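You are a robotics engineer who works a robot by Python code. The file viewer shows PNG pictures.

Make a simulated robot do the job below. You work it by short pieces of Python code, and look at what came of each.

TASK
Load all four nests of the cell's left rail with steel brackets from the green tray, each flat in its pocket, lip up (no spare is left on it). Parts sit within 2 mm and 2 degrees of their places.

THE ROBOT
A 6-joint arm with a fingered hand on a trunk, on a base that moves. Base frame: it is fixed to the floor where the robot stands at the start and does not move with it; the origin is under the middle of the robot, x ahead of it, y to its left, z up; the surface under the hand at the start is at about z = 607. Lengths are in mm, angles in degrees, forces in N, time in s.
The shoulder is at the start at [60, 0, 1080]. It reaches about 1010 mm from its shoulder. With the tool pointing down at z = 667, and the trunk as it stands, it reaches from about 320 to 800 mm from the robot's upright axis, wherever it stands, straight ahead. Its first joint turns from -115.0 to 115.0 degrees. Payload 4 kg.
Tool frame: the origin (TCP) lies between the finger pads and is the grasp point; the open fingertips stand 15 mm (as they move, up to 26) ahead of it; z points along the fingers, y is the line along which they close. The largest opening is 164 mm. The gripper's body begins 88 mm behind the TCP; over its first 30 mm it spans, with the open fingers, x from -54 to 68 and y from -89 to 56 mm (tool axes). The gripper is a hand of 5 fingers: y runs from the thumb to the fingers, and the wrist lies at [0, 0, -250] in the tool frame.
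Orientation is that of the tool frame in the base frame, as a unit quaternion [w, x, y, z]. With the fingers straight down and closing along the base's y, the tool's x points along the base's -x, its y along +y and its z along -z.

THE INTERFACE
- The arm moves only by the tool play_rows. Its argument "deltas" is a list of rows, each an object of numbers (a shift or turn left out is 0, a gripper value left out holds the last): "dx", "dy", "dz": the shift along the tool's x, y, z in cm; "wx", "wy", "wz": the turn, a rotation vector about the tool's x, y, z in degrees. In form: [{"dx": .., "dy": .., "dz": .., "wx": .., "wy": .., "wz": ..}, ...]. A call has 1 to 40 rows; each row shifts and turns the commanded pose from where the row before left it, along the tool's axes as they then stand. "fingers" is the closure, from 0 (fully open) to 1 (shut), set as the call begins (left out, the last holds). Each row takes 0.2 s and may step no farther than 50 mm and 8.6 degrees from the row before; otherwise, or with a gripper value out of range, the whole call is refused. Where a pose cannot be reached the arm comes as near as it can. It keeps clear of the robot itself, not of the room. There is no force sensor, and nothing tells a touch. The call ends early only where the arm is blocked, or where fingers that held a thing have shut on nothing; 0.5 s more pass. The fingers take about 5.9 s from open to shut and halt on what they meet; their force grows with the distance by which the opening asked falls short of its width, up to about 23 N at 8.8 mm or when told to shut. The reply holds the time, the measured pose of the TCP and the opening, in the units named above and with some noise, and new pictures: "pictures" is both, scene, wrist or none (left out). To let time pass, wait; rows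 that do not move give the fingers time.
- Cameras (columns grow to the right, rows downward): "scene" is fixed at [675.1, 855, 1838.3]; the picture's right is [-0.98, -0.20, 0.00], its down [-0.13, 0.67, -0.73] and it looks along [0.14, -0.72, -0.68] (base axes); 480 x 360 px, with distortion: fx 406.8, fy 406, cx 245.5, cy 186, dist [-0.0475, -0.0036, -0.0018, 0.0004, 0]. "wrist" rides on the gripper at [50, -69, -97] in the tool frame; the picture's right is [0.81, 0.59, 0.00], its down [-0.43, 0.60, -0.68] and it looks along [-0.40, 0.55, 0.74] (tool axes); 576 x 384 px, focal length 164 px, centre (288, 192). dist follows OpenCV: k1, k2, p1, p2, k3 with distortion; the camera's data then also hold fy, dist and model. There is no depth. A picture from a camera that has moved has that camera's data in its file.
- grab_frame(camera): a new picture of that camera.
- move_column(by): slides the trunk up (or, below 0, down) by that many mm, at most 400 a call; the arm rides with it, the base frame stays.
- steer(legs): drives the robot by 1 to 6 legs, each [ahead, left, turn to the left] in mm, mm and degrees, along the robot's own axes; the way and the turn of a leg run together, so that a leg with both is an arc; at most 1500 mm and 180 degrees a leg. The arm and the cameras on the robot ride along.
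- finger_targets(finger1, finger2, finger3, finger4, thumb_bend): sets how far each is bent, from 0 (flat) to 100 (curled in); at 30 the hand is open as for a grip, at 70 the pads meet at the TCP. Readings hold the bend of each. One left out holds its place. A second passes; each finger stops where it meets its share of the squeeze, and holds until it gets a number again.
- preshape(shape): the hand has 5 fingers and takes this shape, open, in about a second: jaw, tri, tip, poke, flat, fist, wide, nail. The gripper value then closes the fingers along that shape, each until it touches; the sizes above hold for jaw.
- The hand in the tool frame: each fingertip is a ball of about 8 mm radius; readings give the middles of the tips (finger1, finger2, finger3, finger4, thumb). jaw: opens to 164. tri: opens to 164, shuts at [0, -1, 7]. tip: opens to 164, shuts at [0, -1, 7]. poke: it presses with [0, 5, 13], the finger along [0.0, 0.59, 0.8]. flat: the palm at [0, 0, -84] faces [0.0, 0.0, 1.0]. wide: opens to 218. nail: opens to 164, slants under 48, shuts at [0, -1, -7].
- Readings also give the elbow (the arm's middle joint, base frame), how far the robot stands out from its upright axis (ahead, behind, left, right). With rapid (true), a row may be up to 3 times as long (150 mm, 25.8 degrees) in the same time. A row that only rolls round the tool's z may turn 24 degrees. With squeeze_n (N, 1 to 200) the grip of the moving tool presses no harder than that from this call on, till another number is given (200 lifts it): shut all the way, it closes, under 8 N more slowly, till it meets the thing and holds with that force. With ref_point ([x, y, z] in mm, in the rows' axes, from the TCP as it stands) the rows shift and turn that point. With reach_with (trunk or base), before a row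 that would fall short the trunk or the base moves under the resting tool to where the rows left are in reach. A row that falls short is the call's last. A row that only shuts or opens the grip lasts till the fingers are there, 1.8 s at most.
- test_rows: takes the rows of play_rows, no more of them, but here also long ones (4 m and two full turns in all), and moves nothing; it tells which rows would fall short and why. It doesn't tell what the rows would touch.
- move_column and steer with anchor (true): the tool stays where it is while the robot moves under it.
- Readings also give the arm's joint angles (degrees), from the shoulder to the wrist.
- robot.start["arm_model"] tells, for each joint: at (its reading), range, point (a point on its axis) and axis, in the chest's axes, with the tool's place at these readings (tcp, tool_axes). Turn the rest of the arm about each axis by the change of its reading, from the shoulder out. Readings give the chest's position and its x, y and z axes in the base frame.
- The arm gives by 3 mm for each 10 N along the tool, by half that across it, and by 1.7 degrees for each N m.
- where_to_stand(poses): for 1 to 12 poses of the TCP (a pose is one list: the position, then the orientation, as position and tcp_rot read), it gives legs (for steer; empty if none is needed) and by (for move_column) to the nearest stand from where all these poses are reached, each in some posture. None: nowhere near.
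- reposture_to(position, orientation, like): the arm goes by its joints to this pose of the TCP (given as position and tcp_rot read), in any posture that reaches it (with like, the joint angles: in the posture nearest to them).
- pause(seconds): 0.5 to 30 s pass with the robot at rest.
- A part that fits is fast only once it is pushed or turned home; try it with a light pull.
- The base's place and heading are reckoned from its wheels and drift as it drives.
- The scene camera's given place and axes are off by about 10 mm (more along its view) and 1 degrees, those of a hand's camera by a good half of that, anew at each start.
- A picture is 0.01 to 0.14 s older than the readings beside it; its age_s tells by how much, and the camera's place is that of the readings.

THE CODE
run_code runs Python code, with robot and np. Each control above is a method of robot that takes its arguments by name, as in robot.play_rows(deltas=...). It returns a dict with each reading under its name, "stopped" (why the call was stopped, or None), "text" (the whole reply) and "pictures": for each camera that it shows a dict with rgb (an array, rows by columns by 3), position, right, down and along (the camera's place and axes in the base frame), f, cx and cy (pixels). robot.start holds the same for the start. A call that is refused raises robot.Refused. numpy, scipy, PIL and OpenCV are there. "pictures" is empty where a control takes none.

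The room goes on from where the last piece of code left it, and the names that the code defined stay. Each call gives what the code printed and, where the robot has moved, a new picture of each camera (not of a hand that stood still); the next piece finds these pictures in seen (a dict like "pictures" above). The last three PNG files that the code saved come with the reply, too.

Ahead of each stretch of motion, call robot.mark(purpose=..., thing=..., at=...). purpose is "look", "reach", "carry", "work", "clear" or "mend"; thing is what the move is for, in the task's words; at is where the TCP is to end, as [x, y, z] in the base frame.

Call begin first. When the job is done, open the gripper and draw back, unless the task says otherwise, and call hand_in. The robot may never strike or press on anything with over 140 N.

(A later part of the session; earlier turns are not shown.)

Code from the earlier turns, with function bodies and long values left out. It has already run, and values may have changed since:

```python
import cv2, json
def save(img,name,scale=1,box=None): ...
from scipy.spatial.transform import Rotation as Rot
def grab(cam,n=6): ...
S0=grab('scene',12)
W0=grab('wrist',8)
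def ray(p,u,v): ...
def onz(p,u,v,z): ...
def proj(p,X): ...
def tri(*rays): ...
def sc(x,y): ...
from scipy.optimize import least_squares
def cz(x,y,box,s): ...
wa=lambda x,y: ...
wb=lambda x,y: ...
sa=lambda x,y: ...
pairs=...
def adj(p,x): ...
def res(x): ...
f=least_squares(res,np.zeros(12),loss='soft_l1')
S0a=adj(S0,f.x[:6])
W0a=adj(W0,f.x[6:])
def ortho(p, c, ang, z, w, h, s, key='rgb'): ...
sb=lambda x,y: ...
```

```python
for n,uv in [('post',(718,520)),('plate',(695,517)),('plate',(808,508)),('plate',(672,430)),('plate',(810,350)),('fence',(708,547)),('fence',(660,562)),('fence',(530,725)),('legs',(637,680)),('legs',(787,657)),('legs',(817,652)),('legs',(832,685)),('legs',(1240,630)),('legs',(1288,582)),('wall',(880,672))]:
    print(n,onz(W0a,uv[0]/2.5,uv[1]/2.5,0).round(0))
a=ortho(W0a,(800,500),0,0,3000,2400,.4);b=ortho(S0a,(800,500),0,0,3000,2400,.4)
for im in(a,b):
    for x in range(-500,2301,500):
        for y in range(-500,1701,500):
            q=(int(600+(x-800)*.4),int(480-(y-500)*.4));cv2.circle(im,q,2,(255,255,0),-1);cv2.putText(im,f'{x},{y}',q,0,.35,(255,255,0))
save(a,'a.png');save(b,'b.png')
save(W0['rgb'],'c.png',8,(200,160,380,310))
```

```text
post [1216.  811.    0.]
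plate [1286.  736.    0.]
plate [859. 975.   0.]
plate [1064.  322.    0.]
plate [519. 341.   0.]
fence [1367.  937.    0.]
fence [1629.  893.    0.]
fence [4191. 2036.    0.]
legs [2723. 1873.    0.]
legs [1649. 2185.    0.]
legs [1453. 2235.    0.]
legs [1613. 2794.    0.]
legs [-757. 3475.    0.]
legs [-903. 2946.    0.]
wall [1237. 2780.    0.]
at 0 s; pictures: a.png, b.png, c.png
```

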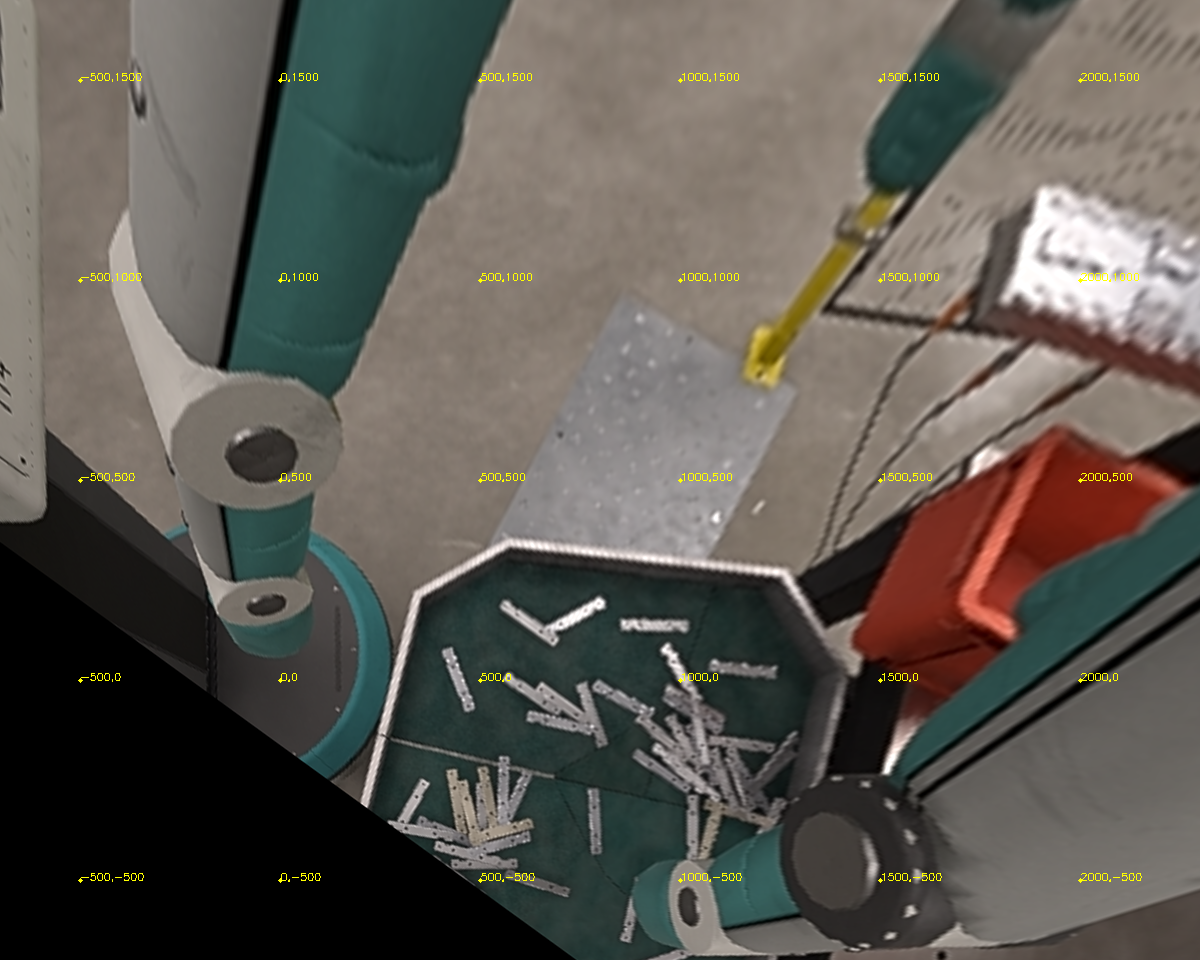

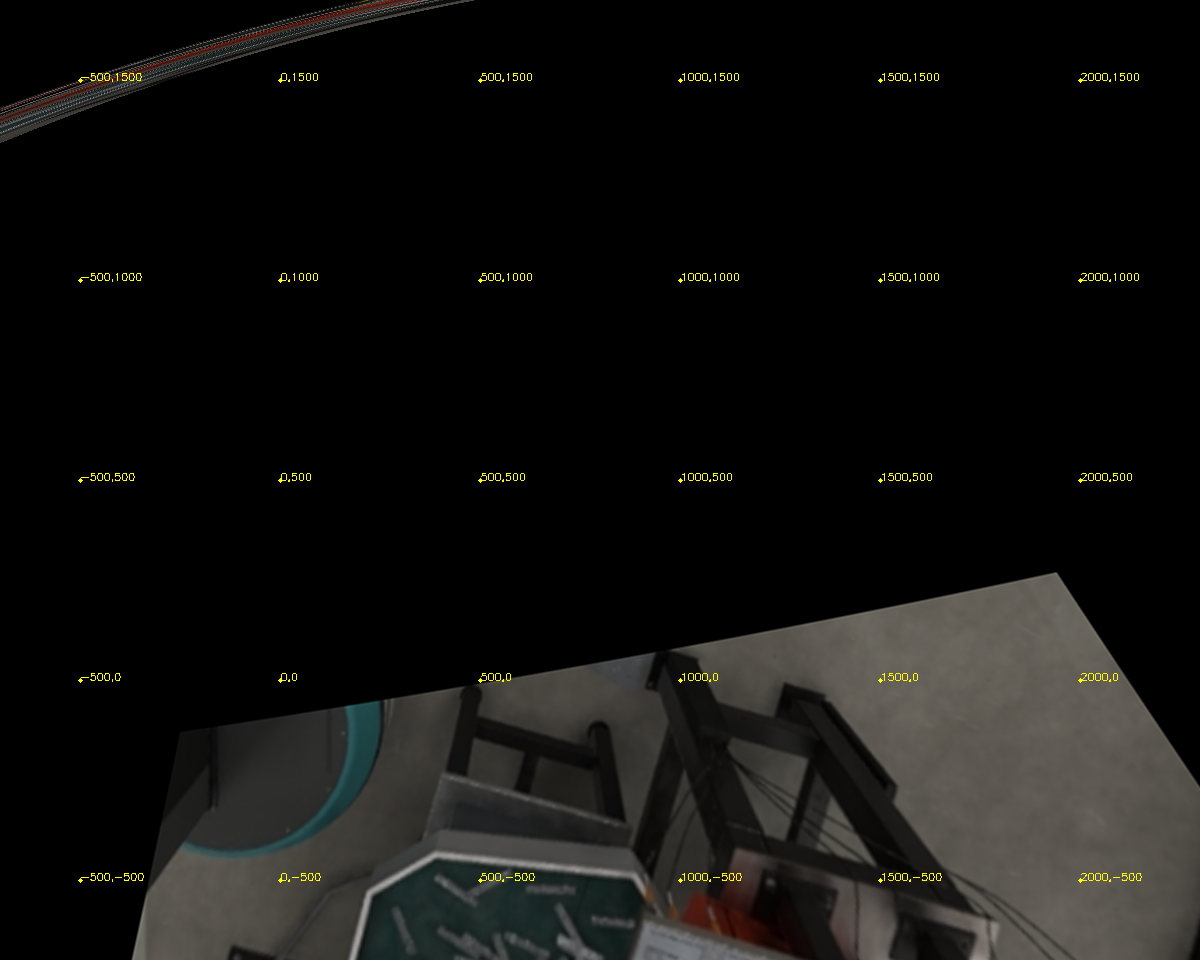

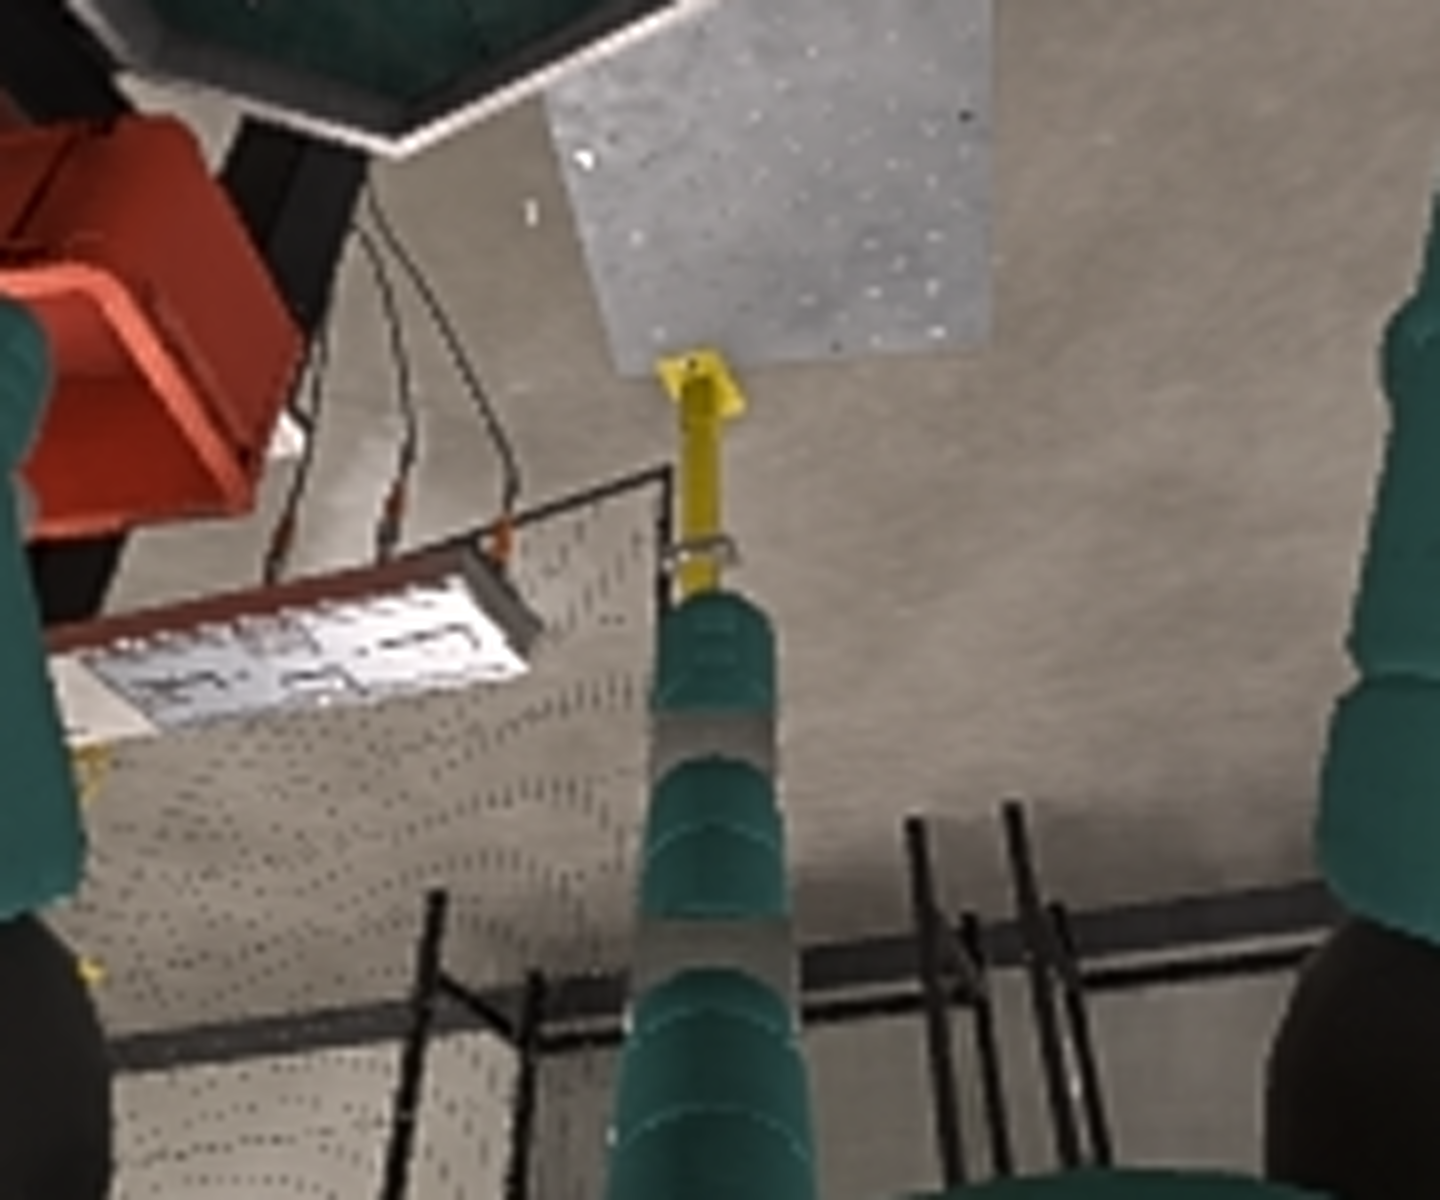

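```python
from scipy.interpolate import CubicSpline, PchipInterpolator
def Rof(psi):
    a=np.radians(psi);y=np.array([np.cos(a),np.sin(a),0]);z=np.array([0,0,-1.]);return Rot.from_matrix(np.c_[np.cross(y,z),y,z])
def Rq(q): return Rot.from_quat([q[1],q[2],q[3],q[0]])
def psiof(R):
    y=R.apply([0,1,0]);return np.degrees(np.arctan2(y[1],y[0]))
ST={'p':np.array(robot.start['position']),'psi':90.0,'r':robot.start}
LOG=[]
def show(r):
    ST['r']=r;LOG.append({k:v for k,v in r.items() if k!='pictures'})
    R=Rq(r['tcp_rot'])
    print('t',r['t'],'pos',r['position'],'psi %.2f'%psiof(R),'z-axis',R.apply([0,0,1]).round(4),'w',r['grip_width'],'stopped',r['stopped'])
    print('  joints',r['joint angles'],'base',r['robot x, y, heading'],'chest',r['chest position'],'\n  tips',r['fingertips'],'bend',r['bend'])
def mkrows(P,PSI):
    rows=[]
    for i in range(1,len(P)):
        d=Rof(PSI[i-1]).inv().apply(P[i]-P[i-1])/10
        rows.append(dict(dx=float(d[0]),dy=float(d[1]),dz=float(d[2]),wz=float(-(PSI[i]-PSI[i-1]))))
    return rows
def plan(pts,psi=None,step=42,turn=14,n=None,blend=60,tspan=(0,1)):
    # polyline with rounded corners, eased at both ends; the hand turns on the way
    pts=[ST['p'].copy()]+[np.array(p,float) for p in pts]
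    psi=ST['psi'] if psi is None else psi
    Q=[pts[0]]
    for i in range(1,len(pts)-1):
        a,b,c=pts[i-1:i+2];la,lc=np.linalg.norm(a-b),np.linalg.norm(c-b)
        A=b+(a-b)/la*min(blend,la*.5);C=b+(c-b)/lc*min(blend,lc*.5)
        Q+=[(1-t)**2*A+2*t*(1-t)*b+t*t*C for t in np.linspace(0,1,12)]
    Q=np.array(Q+[pts[-1]]);s=np.r_[0,np.cumsum(np.linalg.norm(np.diff(Q,axis=0),axis=1)+1e-9)]
    m=max(s[-1]/step,abs(psi-ST['psi'])/turn/(tspan[1]-tspan[0]))
    if n is None: n=int(np.ceil(m))+(2 if m>1.5 else 1 if m>.3 else 0)
    w=np.minimum(1,np.minimum(np.arange(1,n+1),np.arange(n,0,-1))/3);u=np.r_[0,np.cumsum(w)]/w.sum()
    P=np.c_[[np.interp(u*s[-1],s,Q[:,k]) for k in range(3)]].T
    return P,ST['psi']+(psi-ST['psi'])*np.clip((u-tspan[0])/(tspan[1]-tspan[0]),0,1)
def go(pts,psi=None,test=False,fingers=None,squeeze_n=None,**kw):
    P,PSI=plan(pts,psi,**kw);rows=mkrows(P,PSI)
    if test:
        print(len(rows),robot.test_rows(deltas=rows)['text']);return
    a={}
    if fingers is not None:a['fingers']=fingers
    if squeeze_n is not None:a['squeeze_n']=squeeze_n
    r=robot.play_rows(deltas=rows,**a);ST['p']=P[-1];ST['psi']=PSI[-1];show(r)
    if r['stopped']: print(r['text'])
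    return r
def ik(p,psi,base=(0,0,0),zs=1080):
    h=np.radians(base[2]);sh=np.array(base[:2])+59.2*np.array([np.cos(h),np.sin(h)])
    d=np.array(p[:2])-sh;r=np.linalg.norm(d);phi=np.degrees(np.arctan2(d[1],d[0]));dz=p[2]+250-zs
    L1,L2=354.9,406.1;D=np.hypot(r,dz);c=(D*D-L1*L1-L2*L2)/(2*L1*L2)
    if abs(c)>1:return None,r
    e=np.arccos(c);a=np.arctan2(r,dz)-np.arctan2(L2*np.sin(e),L1+L2*np.cos(e))
    j2=np.degrees(a)-6.26;j4=np.degrees(e)+11.8
    return np.round([base[2]-phi,j2,j4,180-j2-j4,(phi-psi+180)%360-180]),round(r)
print(ik(ST['p'],90),ik([485,-440,730],103))
go([[485,-440,730]],103,test=True)
robot.mark(purpose='reach',thing='steel bracket in the green tray',at=[490,-470,622])
show(robot.preshape(shape='nail'))
go([[485,-440,730]],103,fingers=0.4)
W1=grab('wrist')
save(W1['rgb'],'a.png',2.5)
```

```text
(array([  28.,    3.,  103.,   74., -118.]), 456) (array([  46.,   55.,   83.,   42., -149.]), 612)
13 every row is in reach
fingertips at the last pose, as now bent (base frame): [[408.0, -486.0, 724.0], [416.0, -380.0, 724.0], [520.0, -356.0, 724.0], [573.0, -447.0, 724.0], [504.0, -527.0, 724.0]]
t 0.9 pos [460.6, -216.1, 1110.1] psi 90.00 z-axis [-0.002  0.    -1.   ] w 164.1 stopped None
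  joints [28.3, 2.5, 0.0, 103.0, 0.0, 74.5, -118.3] base [1.8, -0.5, 0.1] chest [0.7, 0.6, 1079.9] 
  tips [[111.8, -36.3, -8.3], [52.9, 73.1, 6.9], [-53.3, 72.8, 7.0], [-110.6, -35.9, -8.6], [-0.1, -90.2, 7.0]] bend [0.0, 30.0, 30.0, 0.0, 21.0]
t 4.6 pos [483.6, -437.9, 730.8] psi 102.63 z-axis [-2.e-03 -2.e-04 -1.e+00] w 97.8 stopped None
  joints [45.9, 54.1, 0.0, 83.8, -0.3, 42.1, -148.4] base [1.8, -0.5, 0.1] chest [1.1, -1.3, 1080.2] 
  tips [[111.8, -36.3, -8.3], [33.1, 46.5, 7.1], [-32.9, 45.6, 6.1], [-110.6, -35.9, -8.6], [-0.2, -57.7, 6.2]] bend [0.0, 46.0, 46.0, 0.0, 46.0]
at 5 s; pictures: scene, wrist, a.png
```

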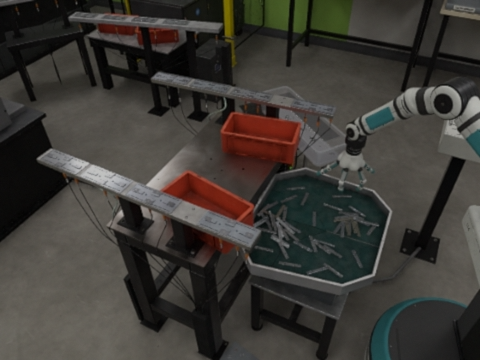

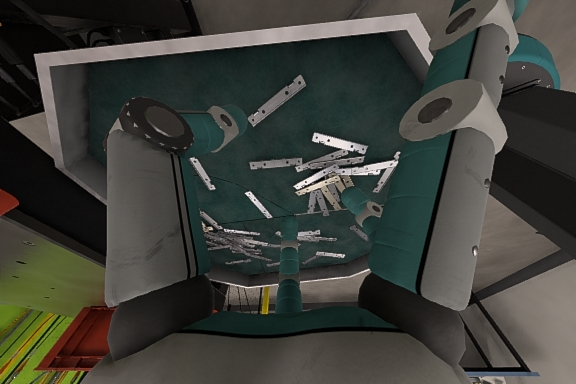

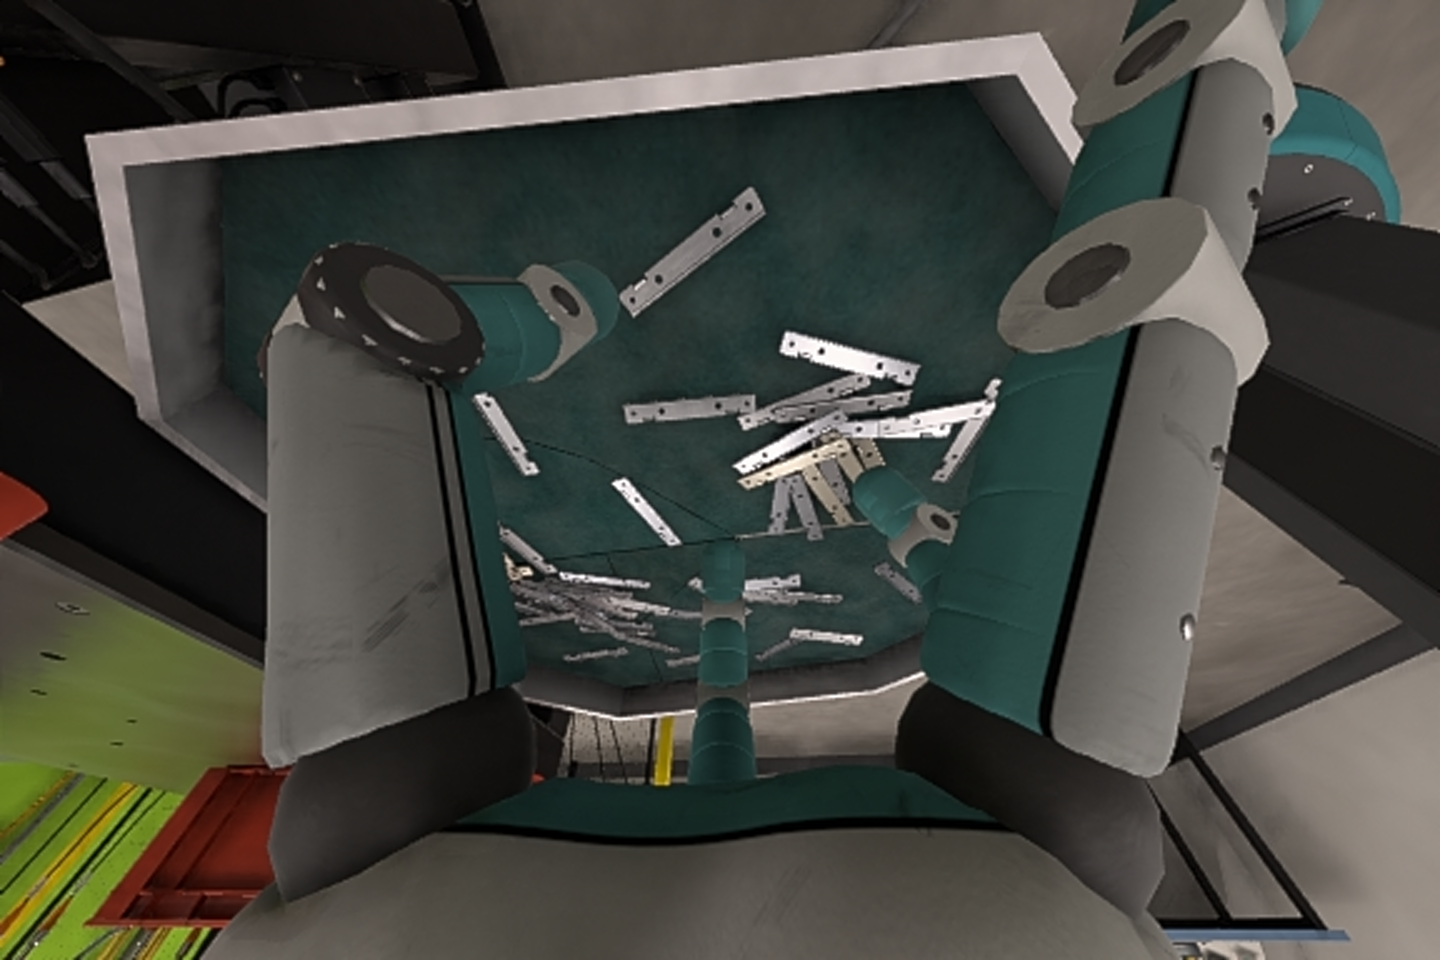

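```python
W1=grab('wrist',16)
save(W1['rgb'],'a.png',16,(240,68,315,133))
save(W1['rgb'],'b.png',9,(240,125,405,225))
save(ortho(W1,(520,-400),0,608,400,330,3.5),'c.png')
print(W1['position'],W1['along'])
```

```text
[ 450.8 -517.6  828.6] [ 0.264   0.6213 -0.7377]
at 5 s; pictures: a.png, b.png, c.png
```

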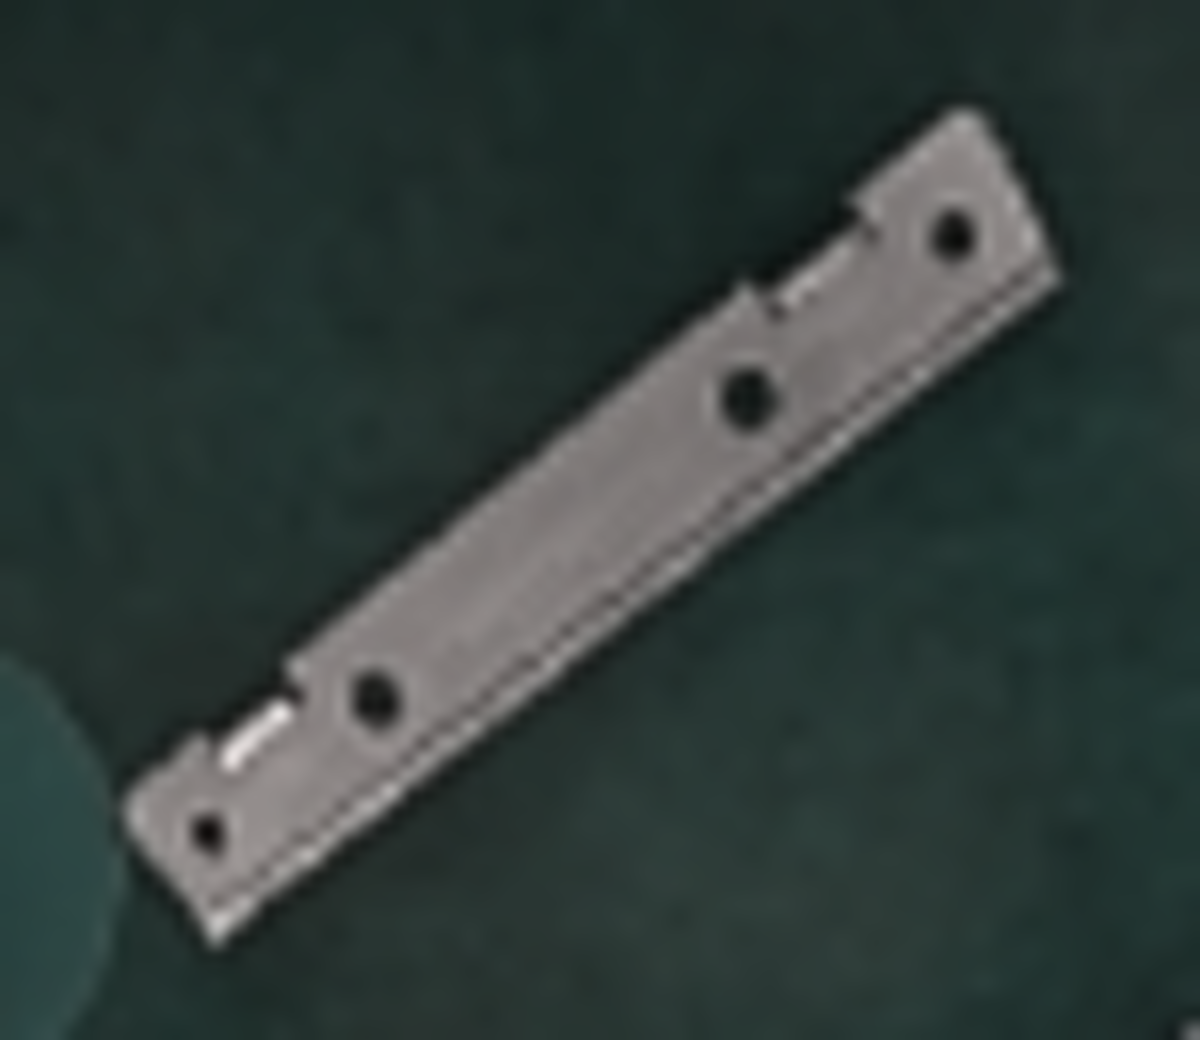

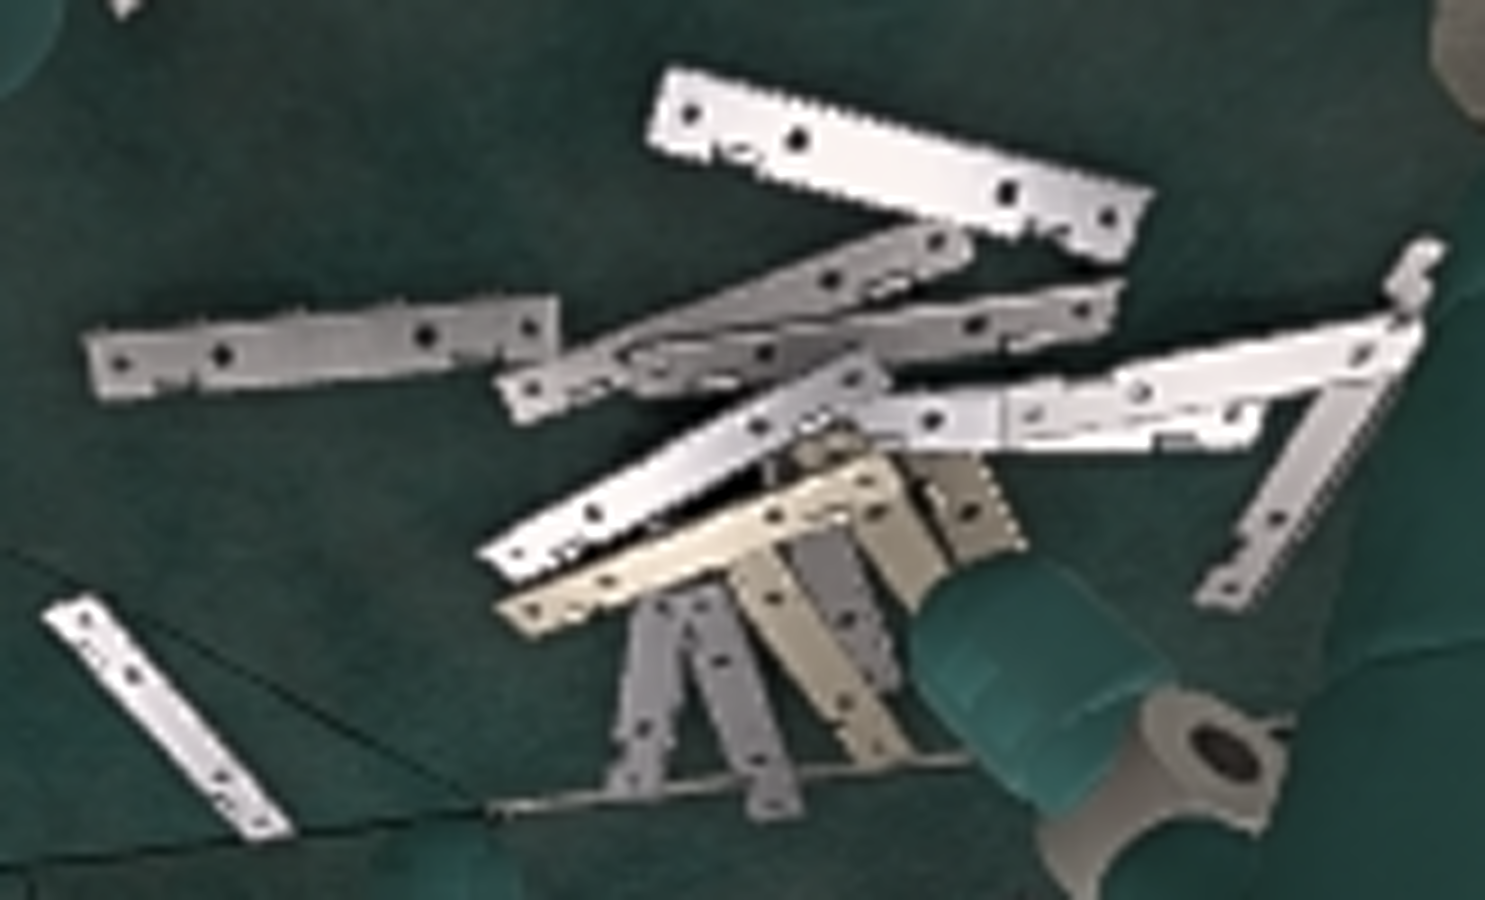

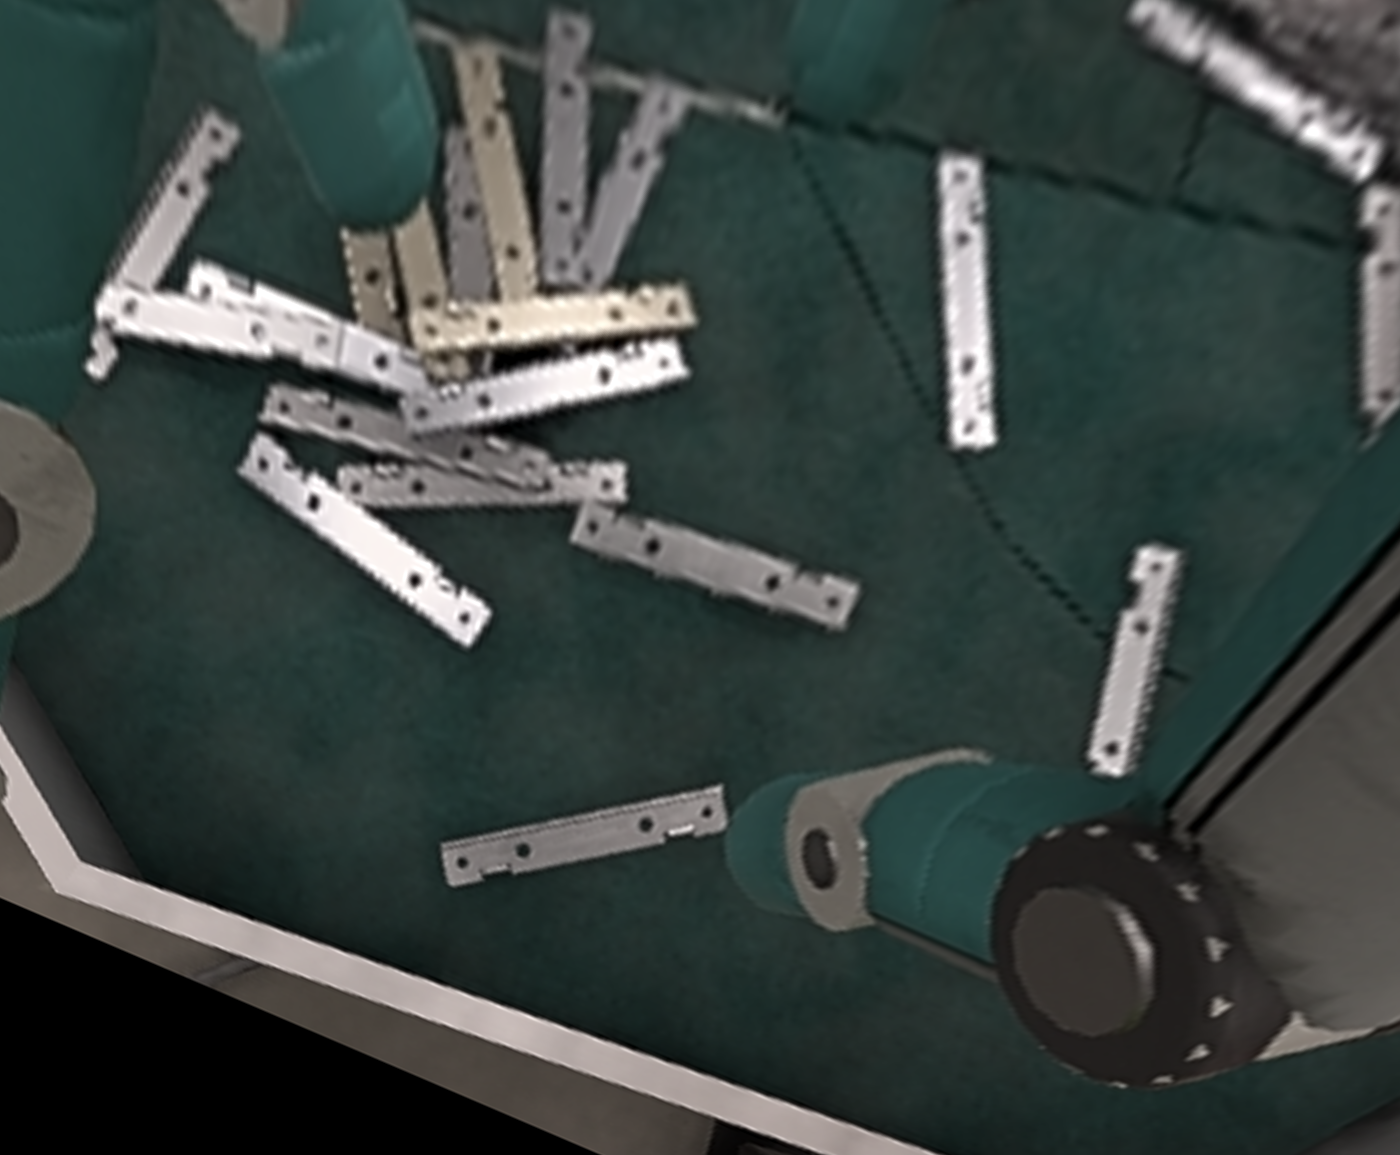

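```python
print(seen['wrist']['position'],W0['position'],robot.start['pictures']['wrist']['position'])
R1=ST['r']
go([[487,-474,664]],-78.3,test=True,turn=16)
robot.mark(purpose='reach',thing='steel bracket in the green tray',at=[487,-474,612])
R2=go([[487,-474,664]],-78.3,fingers=0.84,turn=16)
W2=grab('wrist',12);print(W2['position'])
save(W2['rgb'],'a.png',2.5)
save(W2['rgb'],'b.png',8,(210,80,370,230))
```

```text
[ 450.8 -517.6  828.6] [ 411.7 -284.  1206.2] [ 411.7 -284.  1206.2]
14 every row is in reach
fingertips at the last pose, as now bent (base frame): [[588.0, -416.0, 674.0], [528.0, -512.0, 658.0], [463.0, -525.0, 658.0], [370.0, -460.0, 674.0], [475.0, -417.0, 659.0]]
Traceback (most recent call last):
  File "code9", line 6, in <module>
    R2=go([[487,-474,664]],-78.3,fingers=0.84,turn=16)
  File "code7", line 43, in go
    r=robot.play_rows(deltas=rows,**a);ST['p']=P[-1];ST['psi']=PSI[-1];show(r)
Refused: row 2 steps farther than a row can; nothing moved
at 5 s; pictures: scene, wrist
```

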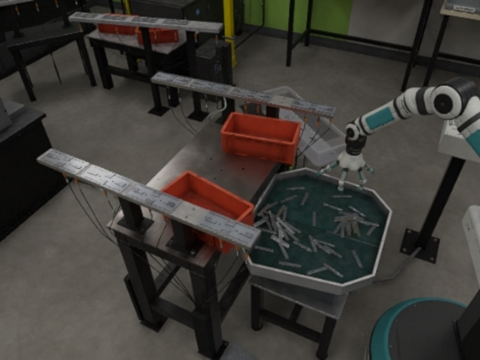

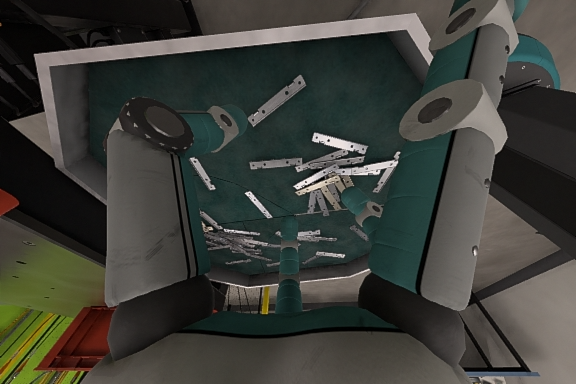

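```python
d=list(plan.__defaults__);d[2]=8.3;plan.__defaults__=tuple(d);print(d)
R2=go([[487,-474,664]],-78.3,fingers=0.84)
W2=grab('wrist',12);print(W2['position'])
save(W2['rgb'],'a.png',2.5)
save(W2['rgb'],'b.png',8,(210,80,370,230))
```

```text
[None, 42, 8.3, None, 60, (0, 1)]
t 10.0 pos [487.3, -471.6, 665.0] psi -78.18 z-axis [-0.0024  0.0038 -1.    ] w 24.6 stopped None
  joints [48.0, 65.6, 0.0, 72.5, 0.1, 42.1, 30.1] base [1.8, -0.5, 0.1] chest [1.1, -1.5, 1080.2] 
  tips [[112.2, -36.4, -11.0], [11.6, 17.2, -7.2], [-12.2, 17.1, -6.6], [-112.6, -37.0, -11.3], [0.2, -21.4, -7.1]] bend [0.0, 70.0, 70.0, 0.0, 58.0]
[ 522.1 -395.9  762. ]
at 10 s; pictures: scene, wrist, a.png, b.png
```

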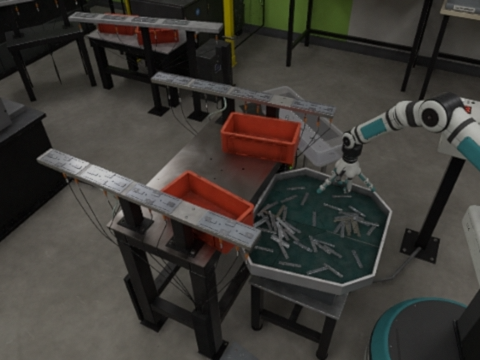

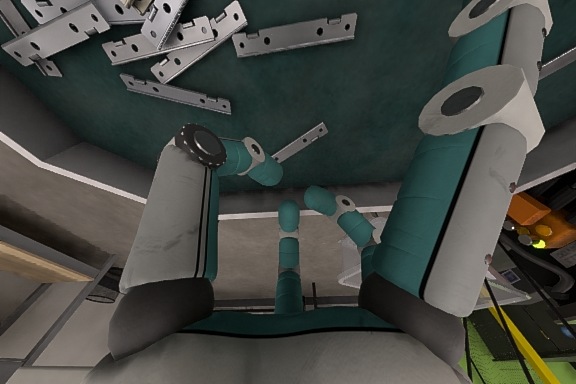

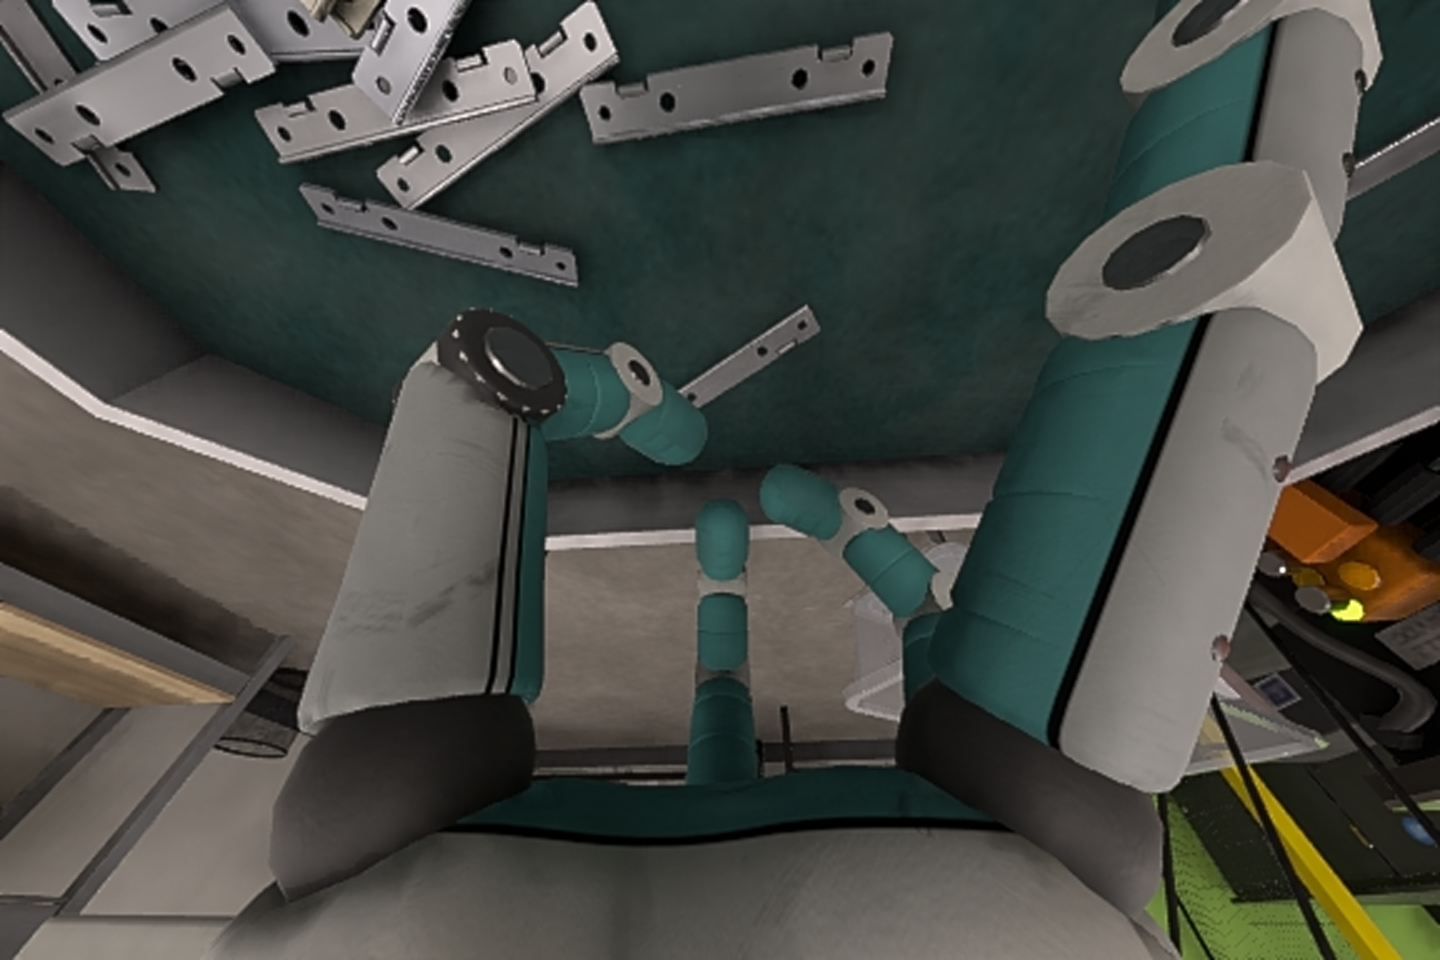

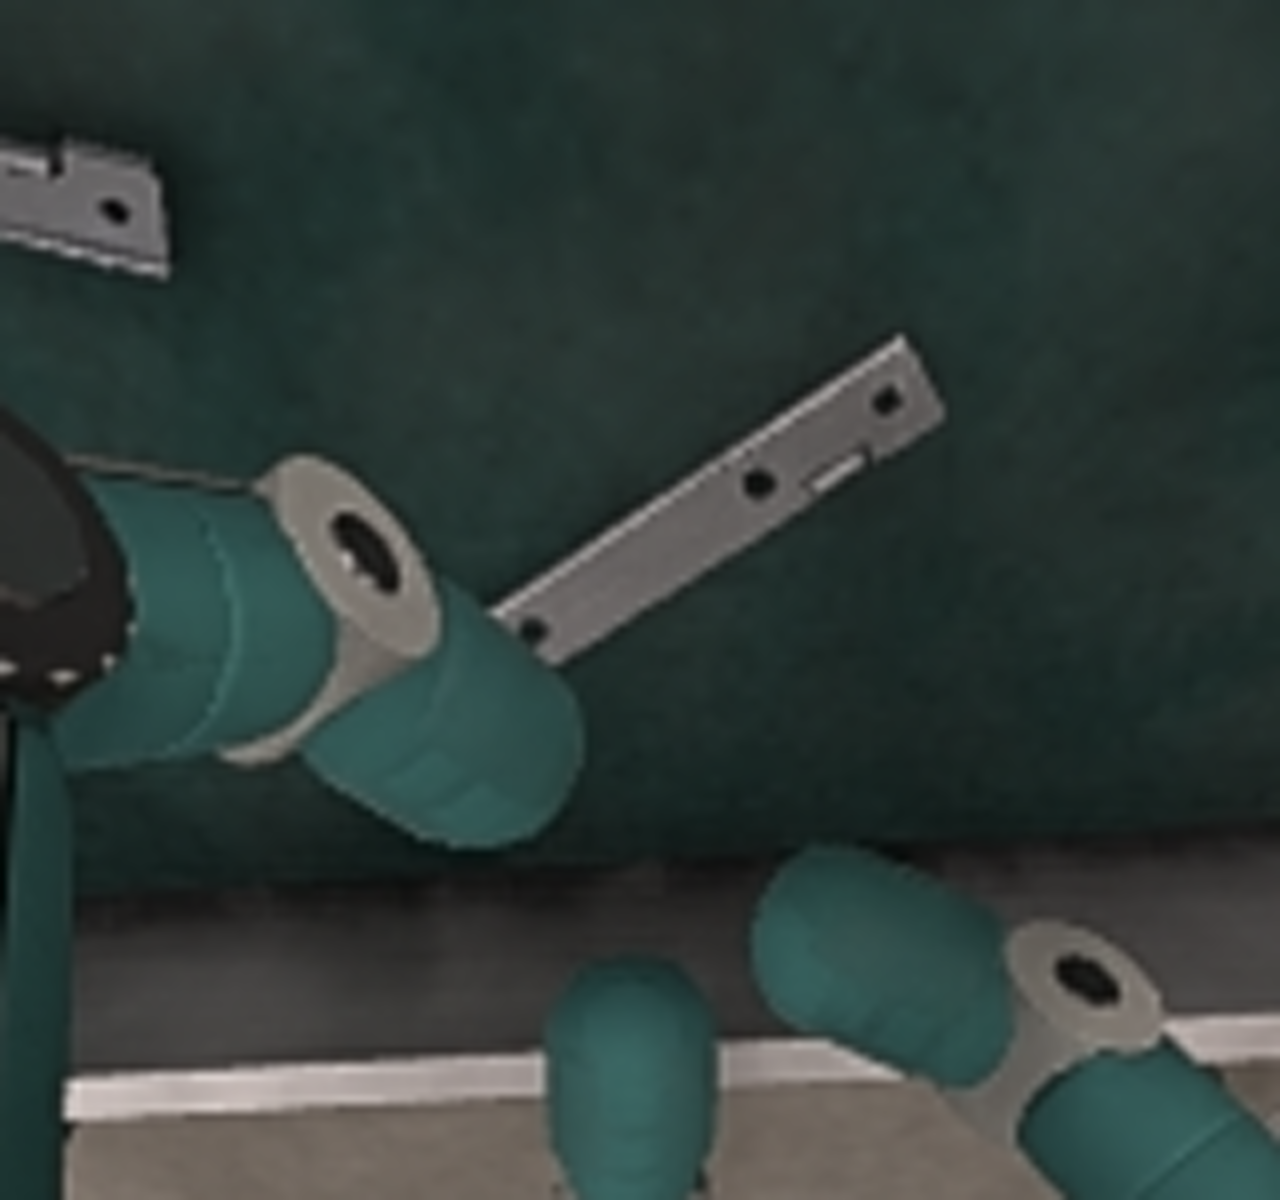

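```python
save(W2['rgb'],'a.png',6,(100,0,365,120))
def gray(p): return p['f32'].mean(2)
def hole(p,u,v,r=3,sig=1.2):
    g=p['f32'][...,0];iu,iv=int(round(u)),int(round(v))
    V,U=np.mgrid[iv-r:iv+r+1,iu-r:iu+r+1];m=((U-u)**2+(V-v)**2<=r*r+.5)&(V>=0)&(U>=0)
    U=U[m];V=V[m];I=g[V,U]
    f=least_squares(lambda x:x[2]-x[3]*np.exp(-(((U-x[0])**2+(V-x[1])**2)/(2*x[4]**2))**1.5)-I,[u,v,np.median(I),np.ptp(I),sig],loss='soft_l1',f_scale=8)
    return f.x[:2]
k=lambda x,y:cz(x,y,(0,0),2.5)
a1=lambda x,y:cz(x,y,(240,68),16);b1=lambda x,y:cz(x,y,(240,125),9);b2=lambda x,y:cz(x,y,(210,80),8)
obs={'D4':[(1,a1(207,832),2),(2,b2(886,400),3)],'D3':[(1,a1(376,698),3),(2,b2(759,483),3)],'D2':[(1,a1(748,398),3),(2,b2(533,630),2)],
'I1':[(1,b1(529,327),2),(2,k(604,113),4)],'I2':[(1,b1(426,336),2),(2,k(668,102),5)],'I3':[(1,b1(222,355),2),(2,k(799,78),5)],'I4':[(1,b1(121,364),2),(2,k(868,67),4)],
'J1':[(1,b1(1107,217),2),(2,k(328,207),3)],'J2':[(1,b1(1007,191),2),(2,k(389,222),4)],'J3':[(1,b1(796,139),2),(2,k(506,252),3)],'J4':[(1,b1(690,114),2),(2,k(560,266),3)],
'K1':[(1,b1(936,242),2),(2,k(403,185),4)],'K2':[(1,b1(830,279),2),(2,k(444,153),4)],'K4':[(1,b1(531,389),2),(2,k(589,41),4)]}
WS={0:W0,1:W1,2:W2}
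for n in obs: obs[n]=[(i,hole(WS[i],*uv,r=r,sig=r*.42)) for i,uv,r in obs[n]]
obs['I2'].append((0,hole(W0,*wa(743,154),r=2,sig=.7)));obs['I3'].append((0,hole(W0,*wa(671,191),r=2,sig=.7)))
obs['A2']=[(1,hole(W1,*b1(134,674),r=2,sig=.8)),(0,np.array(wa(702,428)))];obs['A3']=[(1,hole(W1,*b1(221,776),r=2,sig=.8)),(0,np.array(wa(761,495)))]
for n in obs:
    X,e=tri(*[ray(WS[i],*uv) for i,uv in obs[n]]);print(n,X.round(1),np.round(e,1))
def camR(p): return np.c_[p['right'],p['down'],p['along']]
for r,p in[(robot.start,W0),(R1,W1),(R2,W2)]:
    R=Rq(r['tcp_rot']);print(R.inv().apply(p['position']-r['position']).round(2),(R.inv().as_matrix()@camR(p)).T.round(4).tolist())
```

```text
D4 [ 523.9 -466.2  603.4] [0.6 0.6]
D3 [ 506.1 -469.8  603.2] [0.6 0.6]
D2 [ 470.1 -477.3  603.5] [0.4 0.4]
I1 [ 490.3 -383.6  604.3] [0.5 0.5]
I2 [ 507.7 -389.5  605. ] [0.6 0.6 0.5]
I3 [ 542.6 -400.3  605.3] [0.7 1.  0.6]
I4 [ 560.6 -405.2  603.9] [0.7 0.7]
J1 [ 394.6 -365.7  604.4] [0.6 0.6]
J2 [ 409.1 -376.8  604.5] [0.5 0.5]
J3 [ 438.6 -399.5  604.8] [0.4 0.4]
J4 [ 453.1 -410.6  605.1] [0.5 0.5]
K1 [ 421.3 -371.4  602.7] [0.5 0.5]
K2 [ 436.6 -359.6  589.8] [2.8 2.8]
K4 [ 494.6 -370.   602. ] [0.3 0.3]
A2 [ 597.  -337.9  606.3] [0.2 0.2]
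A3 [ 594.8 -301.9  606.4] [0.4 0.4]
[ 49.19 -67.8  -96.4 ] [[0.8087, 0.5881, 0.0011], [-0.4315, 0.5947, -0.6783], [-0.3996, 0.548, 0.7348]]
[ 49.63 -70.58 -97.72] [[0.8108, 0.5852, -0.0011], [-0.4319, 0.5972, -0.6759], [-0.3949, 0.5484, 0.737]]
[ 49.42 -67.37 -96.8 ] [[0.8086, 0.5884, -0.0017], [-0.4333, 0.5934, -0.6784], [-0.3981, 0.5493, 0.7347]]
at 10 s; pictures: a.png
```

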